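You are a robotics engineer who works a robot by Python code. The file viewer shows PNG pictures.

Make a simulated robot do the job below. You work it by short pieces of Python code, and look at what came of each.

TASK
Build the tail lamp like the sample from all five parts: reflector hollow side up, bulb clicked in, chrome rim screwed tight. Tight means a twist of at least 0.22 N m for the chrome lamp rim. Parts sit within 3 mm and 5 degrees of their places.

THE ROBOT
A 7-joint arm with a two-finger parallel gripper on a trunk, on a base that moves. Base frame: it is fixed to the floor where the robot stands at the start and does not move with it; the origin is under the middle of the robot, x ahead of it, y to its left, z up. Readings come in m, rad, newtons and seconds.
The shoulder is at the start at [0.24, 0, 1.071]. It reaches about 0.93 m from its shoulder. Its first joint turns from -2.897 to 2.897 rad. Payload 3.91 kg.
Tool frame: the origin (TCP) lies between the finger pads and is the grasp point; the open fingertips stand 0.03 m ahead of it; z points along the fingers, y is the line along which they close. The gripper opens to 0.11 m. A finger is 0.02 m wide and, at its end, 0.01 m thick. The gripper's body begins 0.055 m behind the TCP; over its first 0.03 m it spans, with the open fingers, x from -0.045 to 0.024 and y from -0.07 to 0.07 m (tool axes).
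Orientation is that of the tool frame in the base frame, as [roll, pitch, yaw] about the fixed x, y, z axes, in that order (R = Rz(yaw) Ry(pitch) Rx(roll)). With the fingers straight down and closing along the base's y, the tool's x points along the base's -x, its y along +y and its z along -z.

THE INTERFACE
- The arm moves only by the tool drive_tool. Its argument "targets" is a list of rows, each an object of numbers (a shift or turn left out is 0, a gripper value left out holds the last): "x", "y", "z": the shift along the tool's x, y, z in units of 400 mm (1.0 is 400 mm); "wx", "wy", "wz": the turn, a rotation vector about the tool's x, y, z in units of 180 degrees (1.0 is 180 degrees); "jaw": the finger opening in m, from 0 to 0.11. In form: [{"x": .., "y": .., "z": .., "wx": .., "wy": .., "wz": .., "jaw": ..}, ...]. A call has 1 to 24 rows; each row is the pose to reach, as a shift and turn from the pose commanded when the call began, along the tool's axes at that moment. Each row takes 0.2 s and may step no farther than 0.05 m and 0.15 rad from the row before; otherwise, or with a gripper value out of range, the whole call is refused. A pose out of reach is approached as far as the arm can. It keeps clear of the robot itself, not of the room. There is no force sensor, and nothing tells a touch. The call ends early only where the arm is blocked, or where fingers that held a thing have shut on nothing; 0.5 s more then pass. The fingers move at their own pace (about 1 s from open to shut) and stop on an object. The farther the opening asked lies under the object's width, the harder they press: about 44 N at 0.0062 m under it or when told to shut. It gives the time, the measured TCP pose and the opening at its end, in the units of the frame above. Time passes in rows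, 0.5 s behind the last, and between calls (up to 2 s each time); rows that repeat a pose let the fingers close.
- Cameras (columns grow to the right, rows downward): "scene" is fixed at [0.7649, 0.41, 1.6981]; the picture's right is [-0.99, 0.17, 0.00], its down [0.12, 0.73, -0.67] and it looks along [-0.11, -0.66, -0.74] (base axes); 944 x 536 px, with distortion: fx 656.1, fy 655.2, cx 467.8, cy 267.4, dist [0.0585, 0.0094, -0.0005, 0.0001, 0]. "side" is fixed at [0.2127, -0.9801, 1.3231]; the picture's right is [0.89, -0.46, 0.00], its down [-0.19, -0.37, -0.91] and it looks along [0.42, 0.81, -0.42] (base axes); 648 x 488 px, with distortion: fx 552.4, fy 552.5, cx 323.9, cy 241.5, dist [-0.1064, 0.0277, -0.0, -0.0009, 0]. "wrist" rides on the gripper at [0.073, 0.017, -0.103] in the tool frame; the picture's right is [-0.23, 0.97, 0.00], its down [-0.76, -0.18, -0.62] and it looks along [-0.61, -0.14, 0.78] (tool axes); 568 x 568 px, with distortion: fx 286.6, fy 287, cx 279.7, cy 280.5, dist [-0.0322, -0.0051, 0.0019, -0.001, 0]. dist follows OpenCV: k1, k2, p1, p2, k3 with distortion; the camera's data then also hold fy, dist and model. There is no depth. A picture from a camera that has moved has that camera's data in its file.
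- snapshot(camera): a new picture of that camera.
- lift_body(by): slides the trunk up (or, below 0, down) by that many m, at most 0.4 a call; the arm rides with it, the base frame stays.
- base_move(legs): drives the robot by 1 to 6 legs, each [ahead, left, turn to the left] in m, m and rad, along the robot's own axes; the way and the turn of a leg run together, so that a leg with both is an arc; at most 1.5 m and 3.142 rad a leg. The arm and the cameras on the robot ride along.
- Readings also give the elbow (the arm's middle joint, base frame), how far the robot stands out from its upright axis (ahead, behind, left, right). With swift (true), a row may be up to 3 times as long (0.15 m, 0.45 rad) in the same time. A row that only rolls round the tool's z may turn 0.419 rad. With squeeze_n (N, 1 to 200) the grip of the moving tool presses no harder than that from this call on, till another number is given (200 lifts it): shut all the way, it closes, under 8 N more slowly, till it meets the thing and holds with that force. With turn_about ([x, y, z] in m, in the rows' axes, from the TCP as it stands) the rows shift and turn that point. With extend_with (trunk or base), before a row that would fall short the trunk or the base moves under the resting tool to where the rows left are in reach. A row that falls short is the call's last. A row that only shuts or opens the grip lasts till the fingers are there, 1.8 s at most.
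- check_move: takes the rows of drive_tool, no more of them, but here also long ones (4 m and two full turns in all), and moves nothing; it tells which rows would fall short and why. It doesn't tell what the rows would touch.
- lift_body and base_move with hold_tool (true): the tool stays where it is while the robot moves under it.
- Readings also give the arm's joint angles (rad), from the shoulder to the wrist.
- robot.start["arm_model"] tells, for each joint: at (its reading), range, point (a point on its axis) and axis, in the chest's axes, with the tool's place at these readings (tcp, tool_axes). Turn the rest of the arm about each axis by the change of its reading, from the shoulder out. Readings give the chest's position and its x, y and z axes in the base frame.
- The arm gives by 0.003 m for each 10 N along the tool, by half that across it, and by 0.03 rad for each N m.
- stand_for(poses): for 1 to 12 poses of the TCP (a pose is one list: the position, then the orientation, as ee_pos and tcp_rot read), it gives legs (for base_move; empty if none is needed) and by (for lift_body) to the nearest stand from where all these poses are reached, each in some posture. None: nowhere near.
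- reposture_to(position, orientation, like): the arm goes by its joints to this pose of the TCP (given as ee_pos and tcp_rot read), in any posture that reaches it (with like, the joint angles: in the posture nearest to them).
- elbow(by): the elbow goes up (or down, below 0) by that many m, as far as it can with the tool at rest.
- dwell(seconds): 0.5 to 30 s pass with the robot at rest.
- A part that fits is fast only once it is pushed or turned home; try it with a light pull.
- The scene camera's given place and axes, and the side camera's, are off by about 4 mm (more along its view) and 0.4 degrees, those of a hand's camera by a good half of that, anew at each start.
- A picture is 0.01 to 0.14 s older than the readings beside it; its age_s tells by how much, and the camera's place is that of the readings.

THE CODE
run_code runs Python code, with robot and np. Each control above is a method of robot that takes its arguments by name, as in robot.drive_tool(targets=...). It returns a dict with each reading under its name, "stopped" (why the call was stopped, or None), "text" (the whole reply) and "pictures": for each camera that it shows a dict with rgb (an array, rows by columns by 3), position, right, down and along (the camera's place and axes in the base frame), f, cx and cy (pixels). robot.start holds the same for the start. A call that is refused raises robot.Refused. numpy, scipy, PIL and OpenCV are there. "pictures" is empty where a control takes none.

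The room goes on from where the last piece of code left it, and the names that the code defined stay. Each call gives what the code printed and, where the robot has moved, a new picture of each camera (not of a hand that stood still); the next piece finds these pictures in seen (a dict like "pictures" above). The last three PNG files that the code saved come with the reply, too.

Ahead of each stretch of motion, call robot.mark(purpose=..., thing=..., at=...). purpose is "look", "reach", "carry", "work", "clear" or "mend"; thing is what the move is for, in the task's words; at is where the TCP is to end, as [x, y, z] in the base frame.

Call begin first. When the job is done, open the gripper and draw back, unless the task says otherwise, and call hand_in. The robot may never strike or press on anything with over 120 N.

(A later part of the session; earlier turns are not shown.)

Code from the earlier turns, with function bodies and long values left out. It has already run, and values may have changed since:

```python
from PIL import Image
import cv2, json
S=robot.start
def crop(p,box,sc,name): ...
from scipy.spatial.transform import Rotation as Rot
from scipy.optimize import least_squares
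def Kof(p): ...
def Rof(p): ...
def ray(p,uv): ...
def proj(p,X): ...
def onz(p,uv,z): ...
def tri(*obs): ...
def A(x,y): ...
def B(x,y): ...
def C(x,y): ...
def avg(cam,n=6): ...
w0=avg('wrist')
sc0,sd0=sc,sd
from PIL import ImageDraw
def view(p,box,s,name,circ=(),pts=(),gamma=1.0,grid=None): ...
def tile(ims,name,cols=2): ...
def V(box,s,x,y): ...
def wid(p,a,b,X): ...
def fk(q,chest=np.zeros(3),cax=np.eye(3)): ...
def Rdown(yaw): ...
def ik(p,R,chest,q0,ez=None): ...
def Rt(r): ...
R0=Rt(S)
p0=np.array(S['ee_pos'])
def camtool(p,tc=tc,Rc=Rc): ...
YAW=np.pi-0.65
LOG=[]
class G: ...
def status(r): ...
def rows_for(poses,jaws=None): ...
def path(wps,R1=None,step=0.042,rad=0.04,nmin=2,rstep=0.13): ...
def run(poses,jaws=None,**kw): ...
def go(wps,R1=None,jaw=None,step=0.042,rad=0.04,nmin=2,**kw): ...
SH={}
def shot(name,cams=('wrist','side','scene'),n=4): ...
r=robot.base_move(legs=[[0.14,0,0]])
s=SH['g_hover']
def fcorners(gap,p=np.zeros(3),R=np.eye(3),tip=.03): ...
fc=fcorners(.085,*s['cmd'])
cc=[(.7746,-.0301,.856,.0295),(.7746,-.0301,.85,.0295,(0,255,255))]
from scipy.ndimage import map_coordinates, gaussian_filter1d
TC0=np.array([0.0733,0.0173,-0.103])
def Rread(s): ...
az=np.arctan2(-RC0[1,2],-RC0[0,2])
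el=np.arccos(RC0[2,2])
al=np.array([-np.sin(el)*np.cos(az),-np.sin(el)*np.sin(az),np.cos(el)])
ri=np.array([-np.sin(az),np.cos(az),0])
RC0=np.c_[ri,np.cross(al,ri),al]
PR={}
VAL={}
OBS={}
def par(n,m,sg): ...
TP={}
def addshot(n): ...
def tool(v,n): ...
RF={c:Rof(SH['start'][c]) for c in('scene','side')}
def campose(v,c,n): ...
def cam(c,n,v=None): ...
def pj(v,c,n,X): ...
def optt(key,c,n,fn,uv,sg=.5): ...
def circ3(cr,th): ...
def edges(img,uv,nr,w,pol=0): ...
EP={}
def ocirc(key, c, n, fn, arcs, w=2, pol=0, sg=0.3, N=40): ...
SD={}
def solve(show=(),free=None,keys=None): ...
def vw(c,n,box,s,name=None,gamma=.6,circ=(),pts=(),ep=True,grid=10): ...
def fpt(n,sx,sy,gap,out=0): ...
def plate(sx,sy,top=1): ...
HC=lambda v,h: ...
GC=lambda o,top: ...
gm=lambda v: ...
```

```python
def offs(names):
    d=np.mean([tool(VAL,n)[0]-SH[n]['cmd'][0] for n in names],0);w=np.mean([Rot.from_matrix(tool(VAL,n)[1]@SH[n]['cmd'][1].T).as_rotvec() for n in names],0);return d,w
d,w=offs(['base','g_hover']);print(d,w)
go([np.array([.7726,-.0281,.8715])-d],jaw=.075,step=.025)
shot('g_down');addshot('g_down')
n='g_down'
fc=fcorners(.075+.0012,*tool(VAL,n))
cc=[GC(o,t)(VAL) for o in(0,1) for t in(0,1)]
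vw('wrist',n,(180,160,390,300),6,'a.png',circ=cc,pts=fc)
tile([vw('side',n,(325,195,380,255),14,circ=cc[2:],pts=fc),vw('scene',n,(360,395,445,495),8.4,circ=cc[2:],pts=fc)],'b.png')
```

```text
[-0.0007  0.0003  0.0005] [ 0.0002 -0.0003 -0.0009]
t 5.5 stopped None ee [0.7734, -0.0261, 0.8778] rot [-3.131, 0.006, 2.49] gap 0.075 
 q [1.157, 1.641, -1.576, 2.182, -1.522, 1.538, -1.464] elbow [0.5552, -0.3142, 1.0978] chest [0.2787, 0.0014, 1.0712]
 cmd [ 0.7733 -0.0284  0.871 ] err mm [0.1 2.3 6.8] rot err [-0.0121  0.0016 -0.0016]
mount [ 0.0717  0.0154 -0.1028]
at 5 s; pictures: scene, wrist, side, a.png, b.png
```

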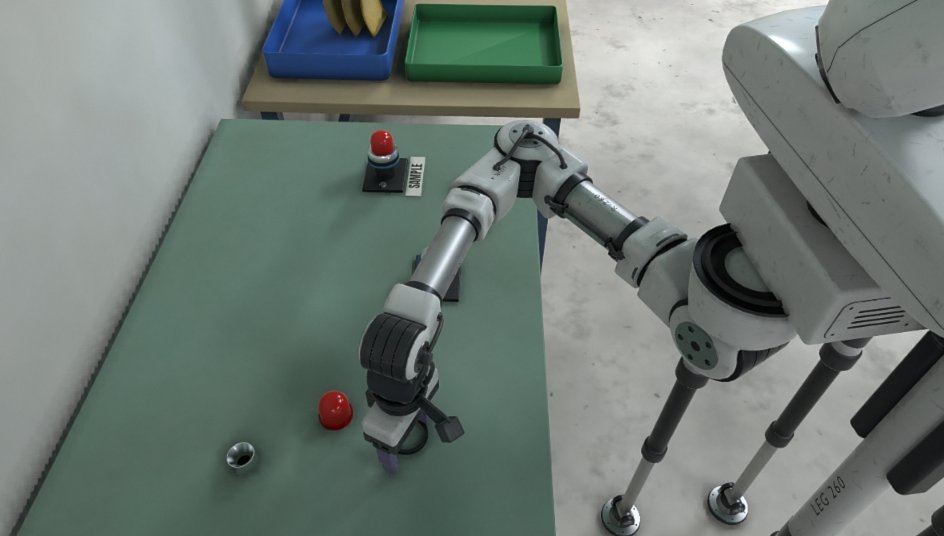

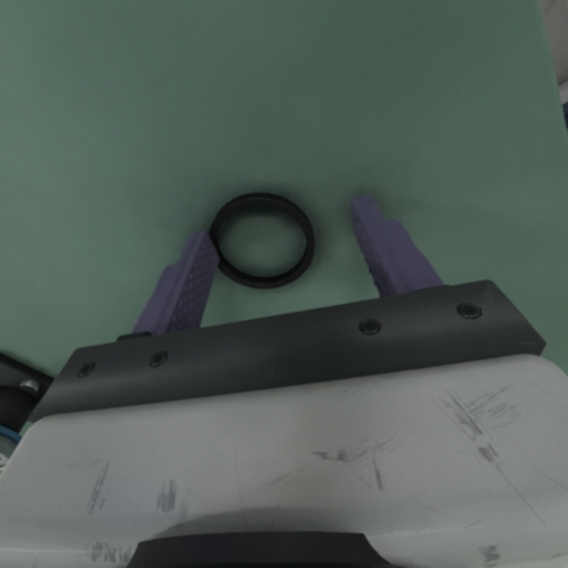

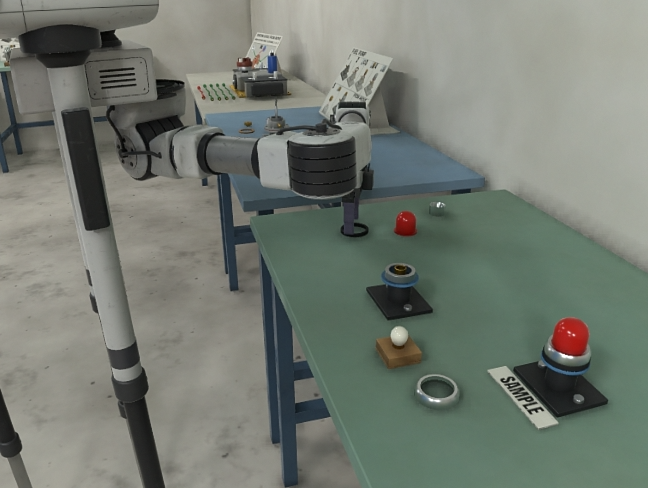

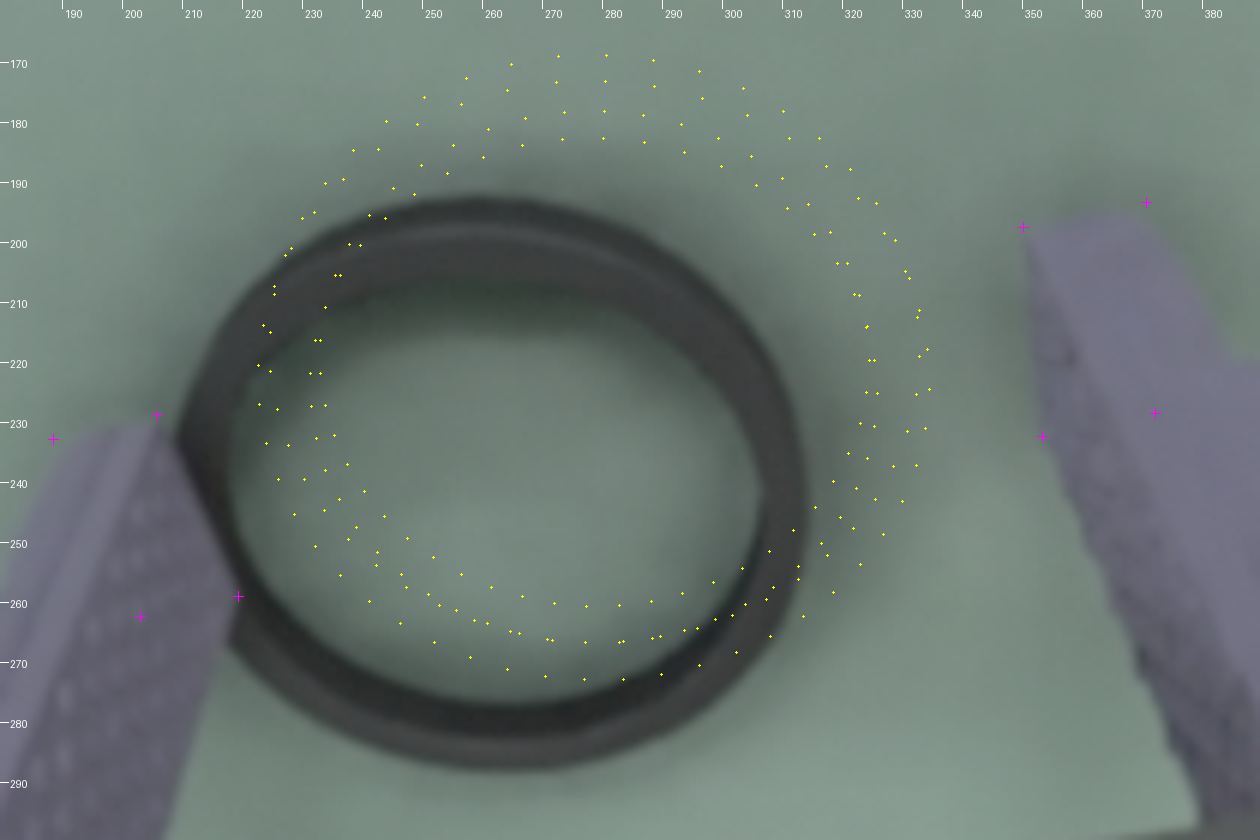

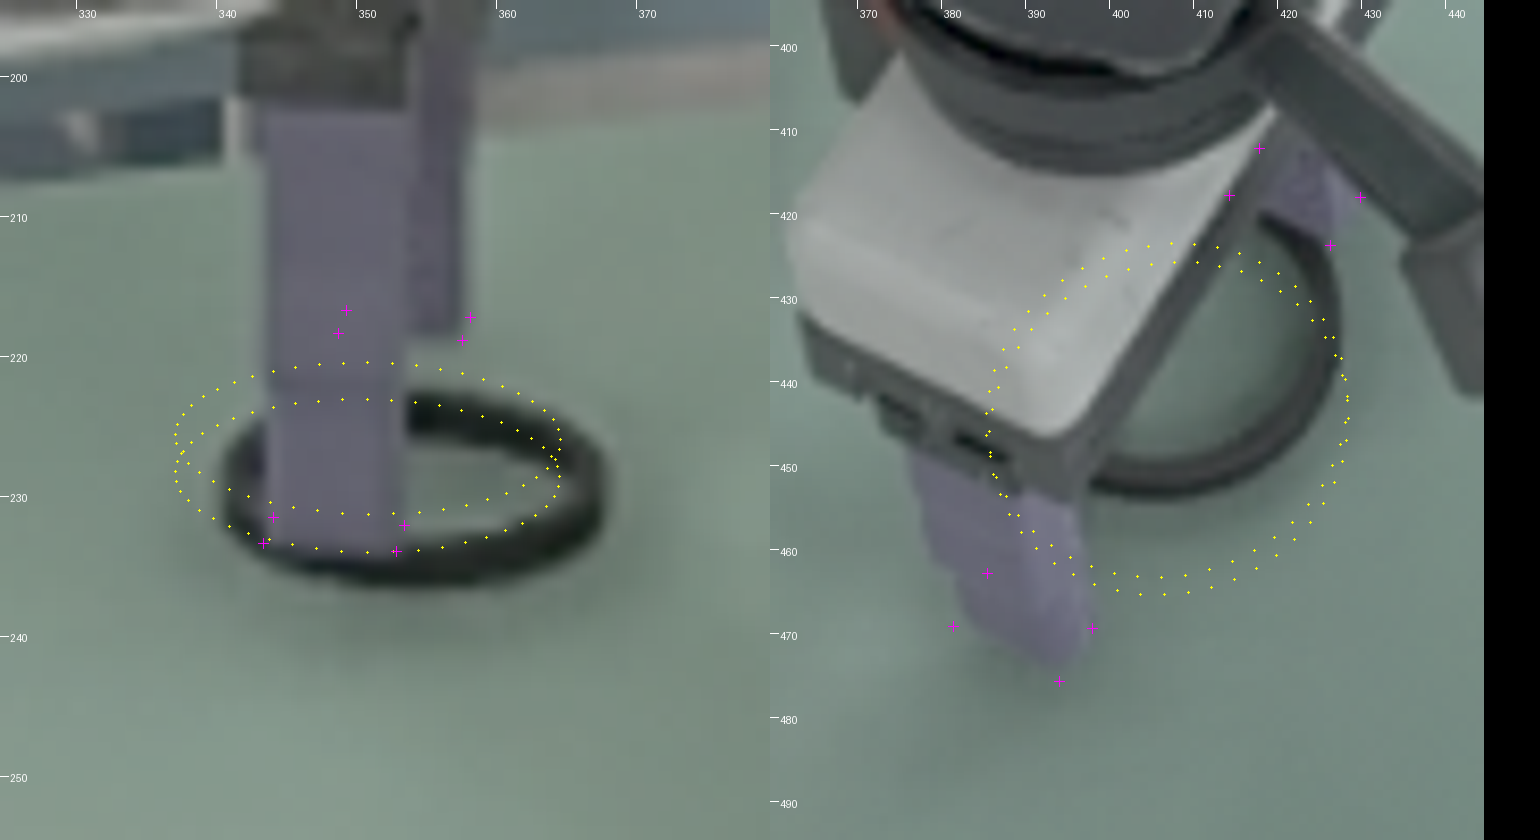

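```python
n='g_down'
par('gas2',onz(cam('wrist',n),(262,241.5),.843)[:2],.02)
GC2=lambda o,top:(lambda v:(v['gas2'][0],v['gas2'][1],v['zt'][0]+top*v['gasd'][2],v['gasd'][0 if o else 1]))
for it in range(2):
    w=3 if it==0 else 1.5
    c='wrist';ocirc('go0',c,n,GC2(1,0),[(-55,55)],w,1);ocirc('go1',c,n,GC2(1,1),[(130,230)],w,1);ocirc('gi1',c,n,GC2(0,1),[(-60,60)],w,-1);ocirc('gi0',c,n,GC2(0,0),[(120,240)],w,-1)
    c='side';ocirc('go0',c,n,GC2(1,0),[(-10,75)],w,1);ocirc('go1',c,n,GC2(1,1),[(100,170)],w,1)
    c='scene';ocirc('go0',c,n,GC2(1,0),[(-10,75)],w,1);ocirc('go1',c,n,GC2(1,1),[(95,120)],w,1)
    solve(['zt','gas','gas2','gasd','mount'] if it else [])
print(tool(VAL,n)[0])
tile([Image.fromarray(np.clip(np.abs(SH[n][c]['rgb'].astype(float)-SH['g_hover'][c]['rgb'])*4,0,255).astype(np.uint8)) for c in('scene','side')],'a.png')
vw('wrist',n,(180,160,390,300),5,'b.png',circ=[GC2(o,t)(VAL) for o in(0,1) for t in(0,1)])
print(G.r['text'])
```

```text
bad: [(('go1', 'scene', 'g_down'), 1.8)]
zt [0.8404] +-mm [0.74]
gas [ 0.7729 -0.0279] +-mm [0.37 0.38]
gas2 [ 0.7722 -0.0435] +-mm [0.37 0.38]
gasd [0.0298 0.0252 0.0064] +-mm [0.11 0.1  0.21]
mount [-0.0002 -0.0004 -0.0023  0.0003 -0.0044 -0.0003] +-mm [0.43 0.27 0.72 1.45 2.34 1.33]
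bad: []
[ 0.773  -0.0275  0.8773]
clock: 5.5
ee_pos: [0.7734, -0.0261, 0.8778]
tcp_rot: [-3.131, 0.006, 2.49]
finger_gap: 0.075
joint angles: [1.157, 1.641, -1.576, 2.182, -1.522, 1.538, -1.464]
elbow: [0.5552, -0.3142, 1.0978]
joints allow a turn about the tool's z of: [4.538, -1.396]
trunk travel left (down, up): [-0.586, 0.096]
robot x, y, heading: [0.1352, -0.0016, 0.001]
stands out: [0.686, 0.34, 0.34, 0.382]
chest position: [0.2787, 0.0014, 1.0712]
chest axes: [[1.0, 0.0015, 0.001], [-0.0015, 1.0, -0.0001], [-0.001, 0.0001, 1.0]]
at 5 s; pictures: a.png, b.png
```

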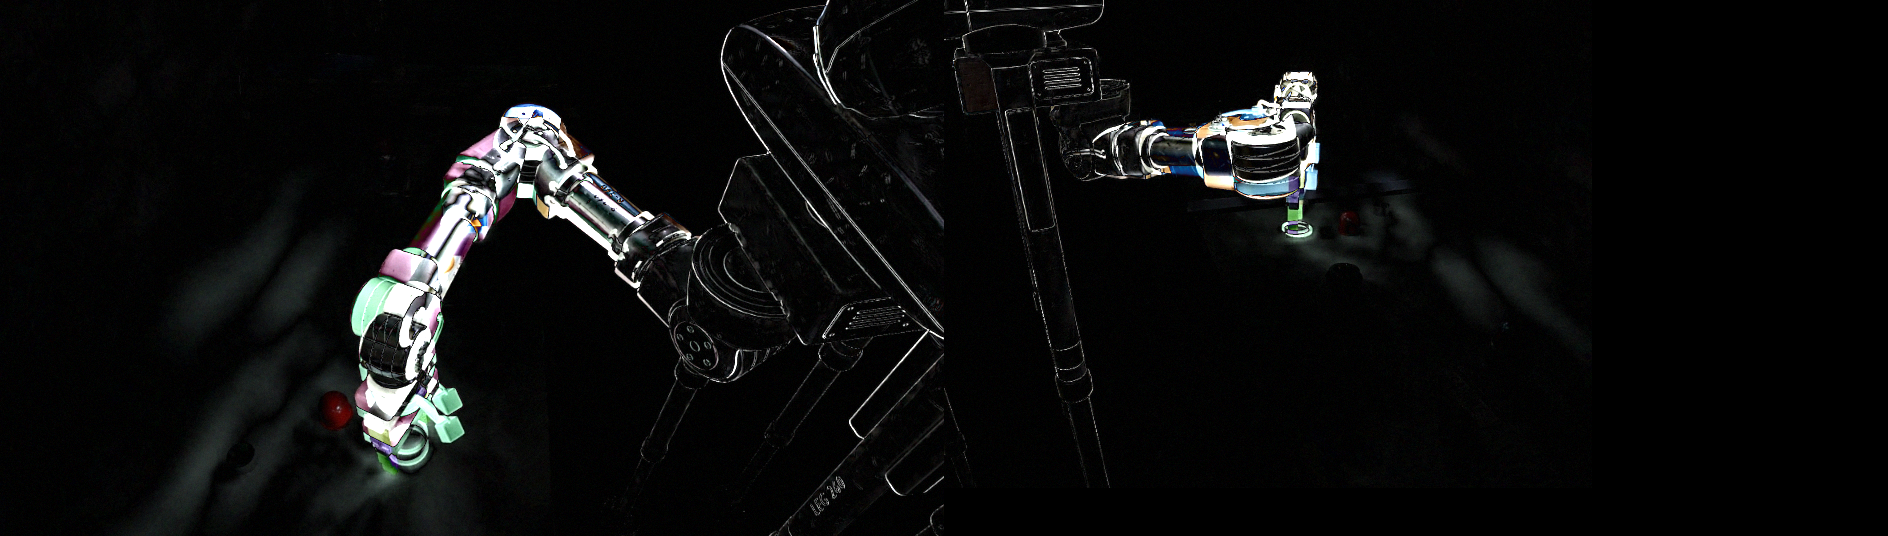

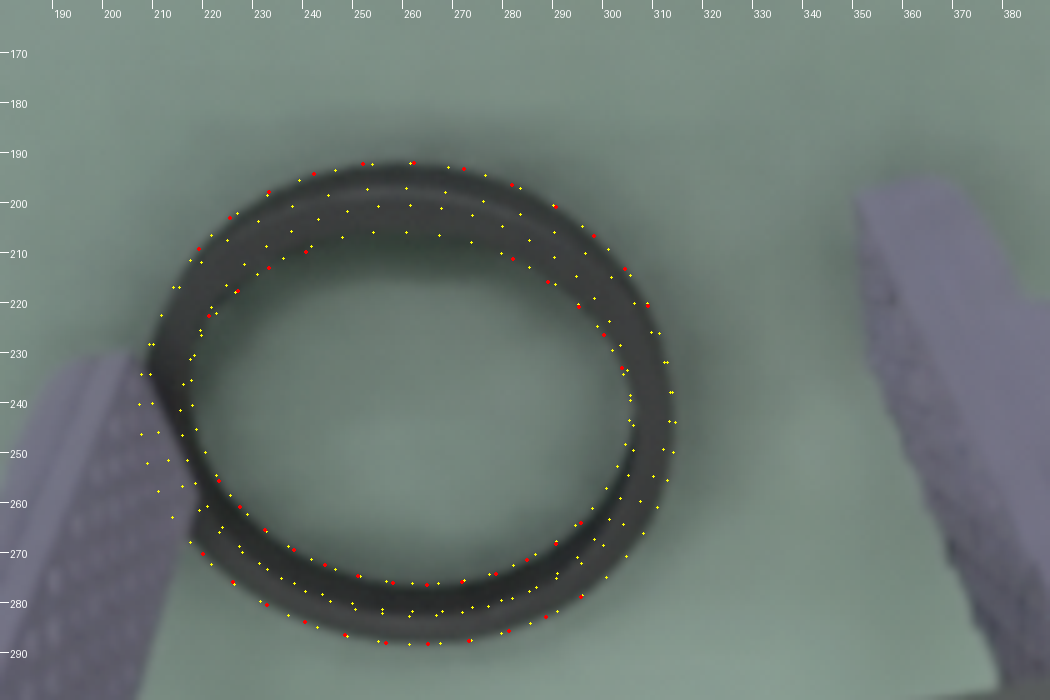

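```python
tg=np.array([*VAL['gas2'],.8717])
robot.mark(purpose='mend',thing='gasket',at=tg.tolist())
ps=path([[G.p[0],G.p[1],.887],np.r_[tg[:2]-d[:2],.887],tg-d],step=.012,rad=.006)
run(ps,[None]*2+[.088]*(len(ps)-2))
n='g_down2';shot(n);addshot(n)
fc=fcorners(.088+.0012,*tool(VAL,n))
vw('wrist',n,(170,160,400,300),5,'a.png',circ=[GC2(o,t)(VAL) for o in(0,1) for t in(0,1)],pts=fc)
print(tool(VAL,n)[0])
```

```text
t 6.7 stopped None ee [0.7716, -0.0438, 0.8778] rot [-3.133, 0.002, 2.491] gap 0.0878 
 q [1.197, 1.641, -1.576, 2.178, -1.518, 1.536, -1.51] elbow [0.5456, -0.3205, 1.0936] chest [0.2786, 0.0015, 1.0712]
 cmd [ 0.7729 -0.0438  0.8712] err mm [-1.3 -0.   6.6] rot err [-0.008   0.0036 -0.0006]
mount [ 0.0739  0.0182 -0.1029]
[ 0.7716 -0.0433  0.8778]
at 7 s; pictures: scene, wrist, side, a.png
```

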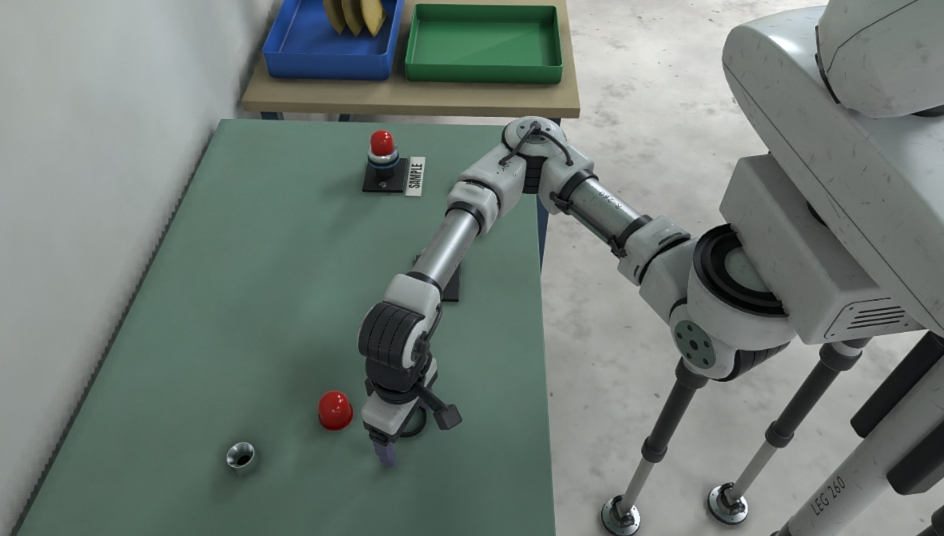

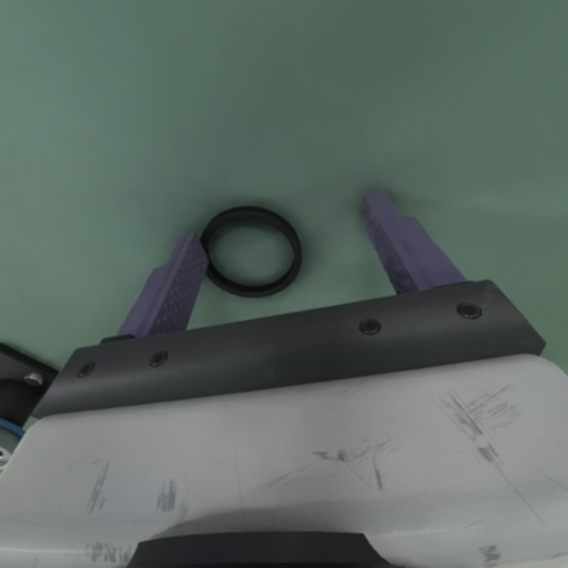

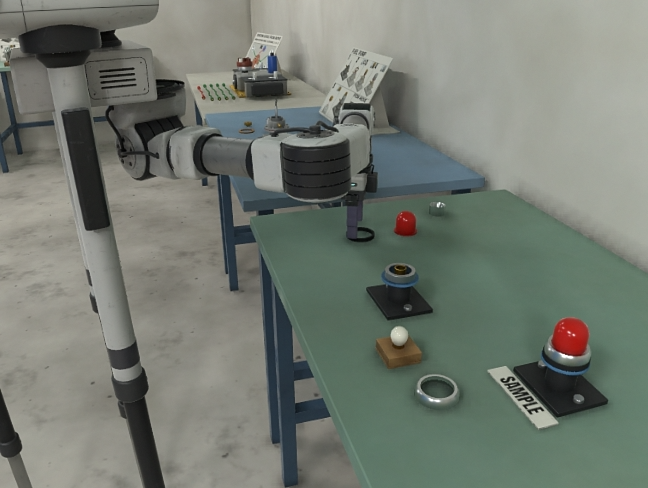

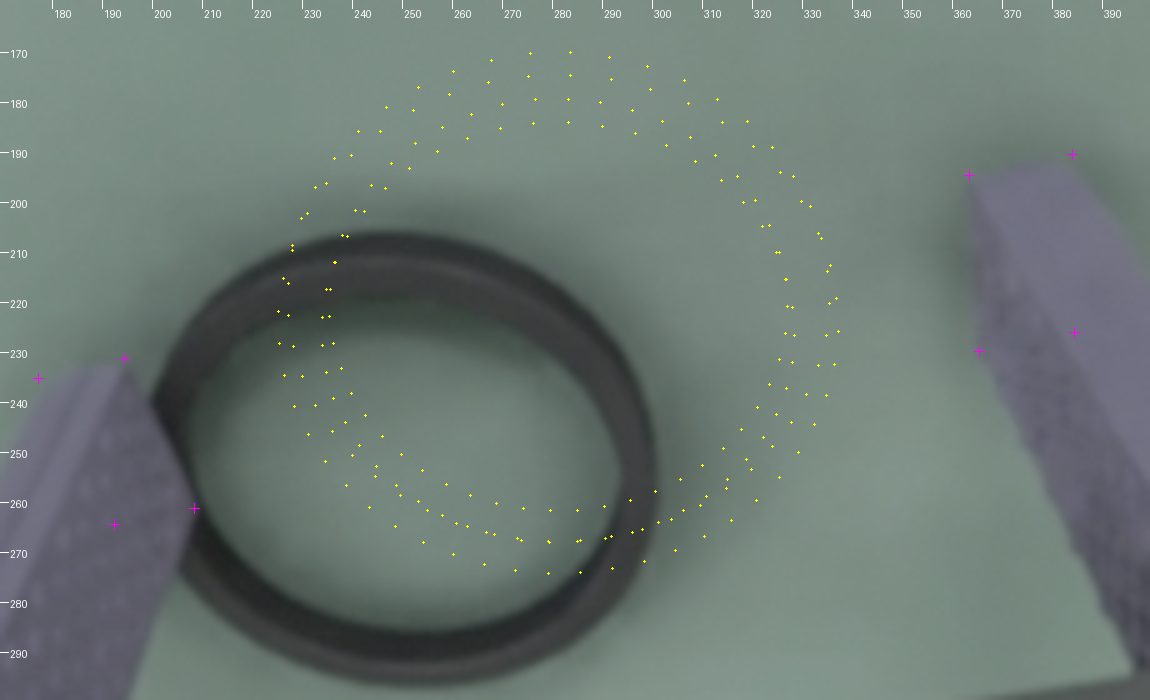

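```python
def fitgas(n,uv,key,arcs=55):
    par(key,onz(cam('wrist',n),uv,.843)[:2],.02)
    F=lambda o,top:(lambda v:(v[key][0],v[key][1],v['zt'][0]+top*v['gasd'][2],v['gasd'][0 if o else 1]))
    for it in range(2):
        w=3 if it==0 else 1.5;c='wrist'
        ocirc('go0',c,n,F(1,0),[(-arcs,arcs)],w,1);ocirc('go1',c,n,F(1,1),[(180-arcs,180+arcs)],w,1);ocirc('gi1',c,n,F(0,1),[(-arcs,arcs)],w,-1);ocirc('gi0',c,n,F(0,0),[(180-arcs,180+arcs)],w,-1)
        solve([key] if it else [],free=[key],keys=[k for k in OBS if k[2]==n and k[1]=='wrist'])
fitgas('g_down2',(250,252.5),'gas3',45)
g3=VAL['gas3']
robot.mark(purpose='mend',thing='gasket',at=[*g3.tolist(),.905])
ps=path([[G.p[0],G.p[1],.905],np.r_[g3-d[:2],.905]],step=.016,rad=.008);print(len(ps))
run(ps,[None]*3+[.11]*(len(ps)-3))
n='g_up';shot(n);addshot(n)
print(pj(VAL,'wrist',n,np.r_[g3,.843]))
vw('wrist',n,(150,130,420,320),4,'a.png',circ=[(*g3,.8468,.0298),(*g3,.8404,.0298)])
```

```text
bad: []
gas3 [ 0.7703 -0.0696] +-mm [0.08 0.06]
bad: []
5
t 8.2 stopped None ee [0.7693, -0.0684, 0.9058] rot [-3.139, 0.004, 2.491] gap 0.1096 
 q [1.271, 1.67, -1.51, 2.175, -1.459, 1.566, -1.581] elbow [0.5184, -0.3326, 1.1089] chest [0.2801, 0.0005, 1.0699]
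 cmd [ 0.771  -0.0698  0.905 ] err mm [-1.7  1.4  0.8] rot err [-0.0045 -0.0016 -0.0006]
mount [ 0.0728  0.0154 -0.102 ]
[[281.4292 206.6806]]
at 8 s; pictures: scene, wrist, side, a.png
```

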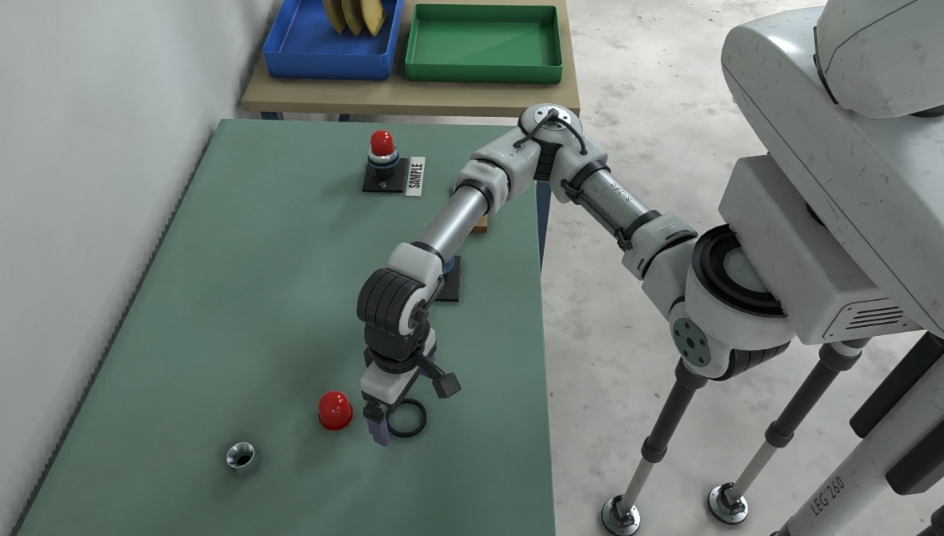

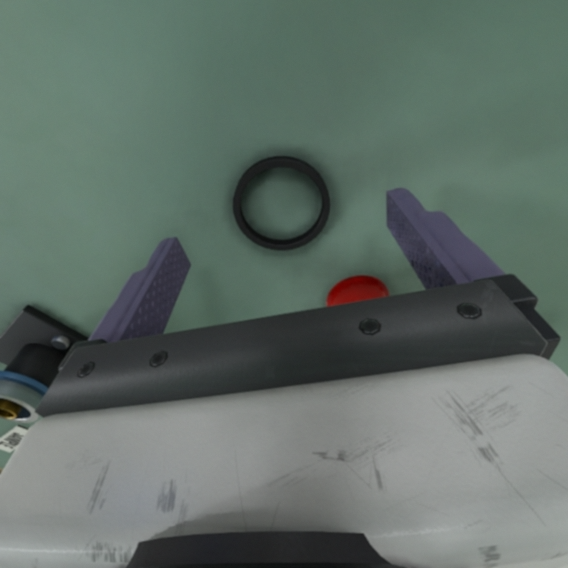

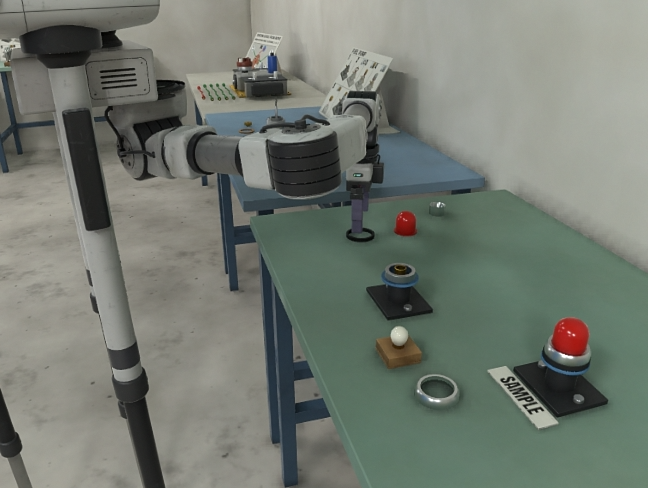

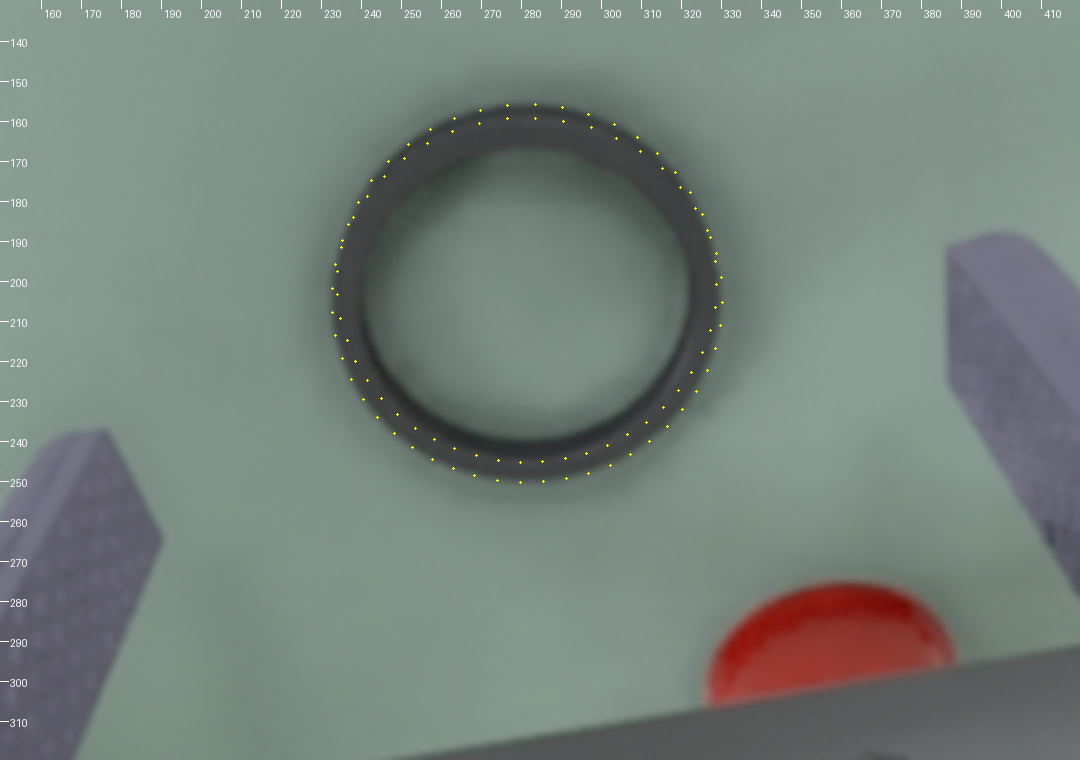

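```python
d,w=offs(['g_hover','g_up']);print(d,w)
tg=np.array([*g3,.8717])
robot.mark(purpose='reach',thing='gasket',at=tg.tolist())
go([tg-d],step=.018)
n='g_down3';shot(n);addshot(n)
fc=fcorners(.11+.0012,*tool(VAL,n));print(tool(VAL,n)[0])
vw('wrist',n,(150,130,420,320),4,'a.png',circ=[(*g3,.8468,.0298),(*g3,.8404,.0298)],pts=fc)
```

```text
[-0.0014  0.0007  0.0005] [-0.0009 -0.0006 -0.001 ]
t 9.3 stopped None ee [0.7706, -0.0691, 0.8719] rot [-3.137, 0.004, 2.491] gap 0.1096 
 q [1.265, 1.634, -1.587, 2.176, -1.532, 1.525, -1.578] elbow [0.5199, -0.3292, 1.0966] chest [0.28, 0.0005, 1.0699]
 cmd [ 0.7717 -0.0703  0.8712] err mm [-1.1  1.2  0.7] rot err [-0.0061 -0.0004 -0.0006]
mount [ 0.0735  0.0145 -0.1034]
[ 0.7697 -0.07    0.872 ]
at 9 s; pictures: scene, wrist, side, a.png
```

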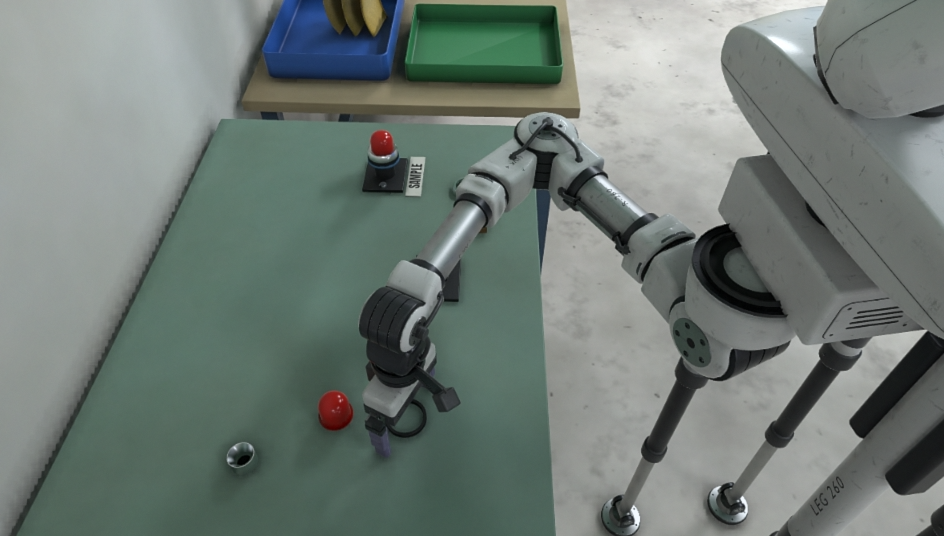

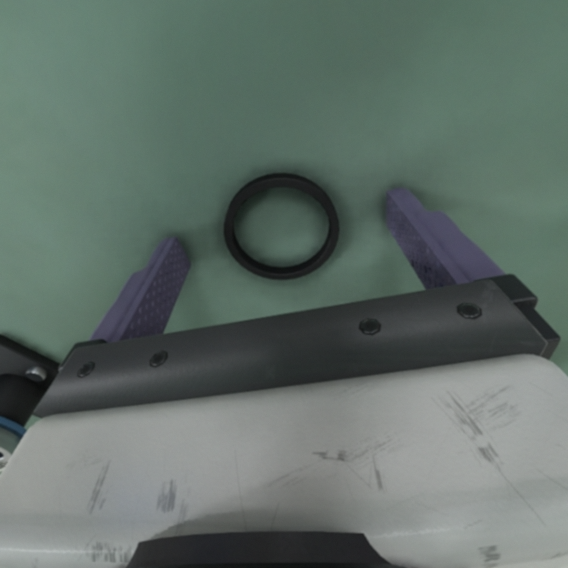

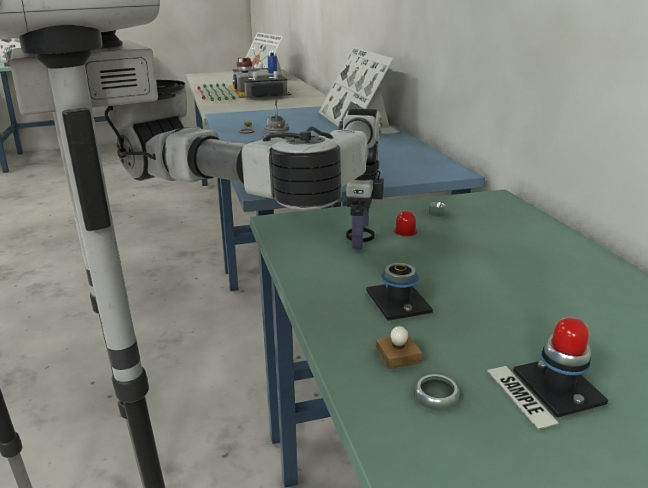

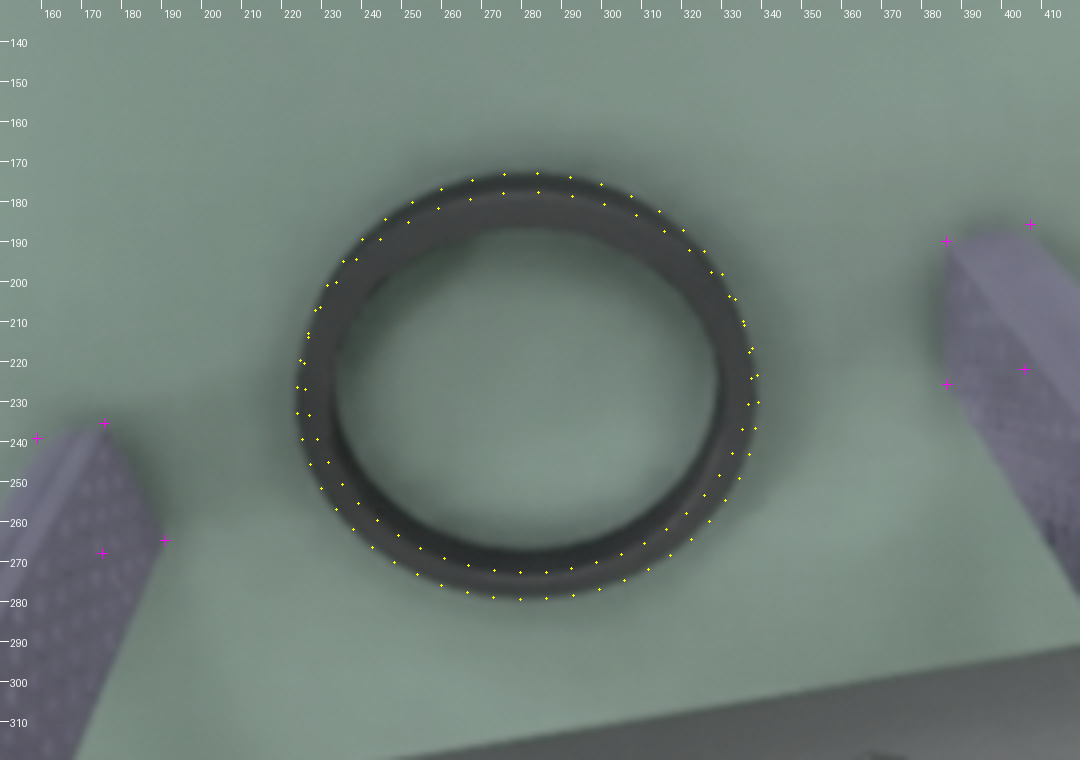

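```python
def grip(jaw,**kw): return run([(G.p,G.R)],[jaw],**kw)
r=grip(0,squeeze_n=20)
shot('g_grip');addshot('g_grip')
if 0.054<r['finger_gap']<0.063:
    H=VAL['H']
    robot.mark(purpose='carry',thing='gasket',at=[*H.tolist(),.918])
    go([[G.p[0],G.p[1],.965],np.r_[H-d[:2],.965],np.r_[H-d[:2],.946]],rad=.06)
    n='g_over';shot(n);addshot(n)
    hc=[(*H,VAL['zt'][0]+VAL['neck'][0],.0248),(*H,VAL['zt'][0]+VAL['neck'][0],.018),(*H,VAL['zt'][0]+VAL['sock'][0],.01)]
    vw('wrist',n,(190,110,370,300),6,'a.png',circ=hc)
    tile([vw('side',n,(365,230,435,300),10,circ=hc),vw('scene',n,(400,215,470,285),10,circ=hc)],'b.png')
```

```text
t 12.5 stopped None ee [0.7708, -0.0693, 0.872] rot [-3.137, 0.006, 2.491] gap 0.0574 
 q [1.265, 1.634, -1.587, 2.176, -1.532, 1.525, -1.58] elbow [0.5199, -0.3292, 1.0966] chest [0.28, 0.0005, 1.0699]
 cmd [ 0.7717 -0.0703  0.8712] err mm [-0.9  1.   0.8] rot err [-0.0073 -0.002  -0.0006]
mount [ 0.0733  0.0145 -0.1035]
t 15.2 stopped None ee [0.6875, -0.3294, 0.9469] rot [-3.141, 0.004, 2.491] gap 0.0575 
 q [1.801, 1.63, -1.398, 1.963, -1.45, 1.705, -2.314] elbow [0.3319, -0.356, 1.0979] chest [0.28, 0.0005, 1.0699]
 cmd [ 0.6918 -0.3294  0.946 ] err mm [-4.3  0.   0.9] rot err [-0.0029 -0.0028 -0.0006]
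mount [ 0.0714  0.018  -0.1033]
at 15 s; pictures: scene, wrist, side, a.png, b.png
```

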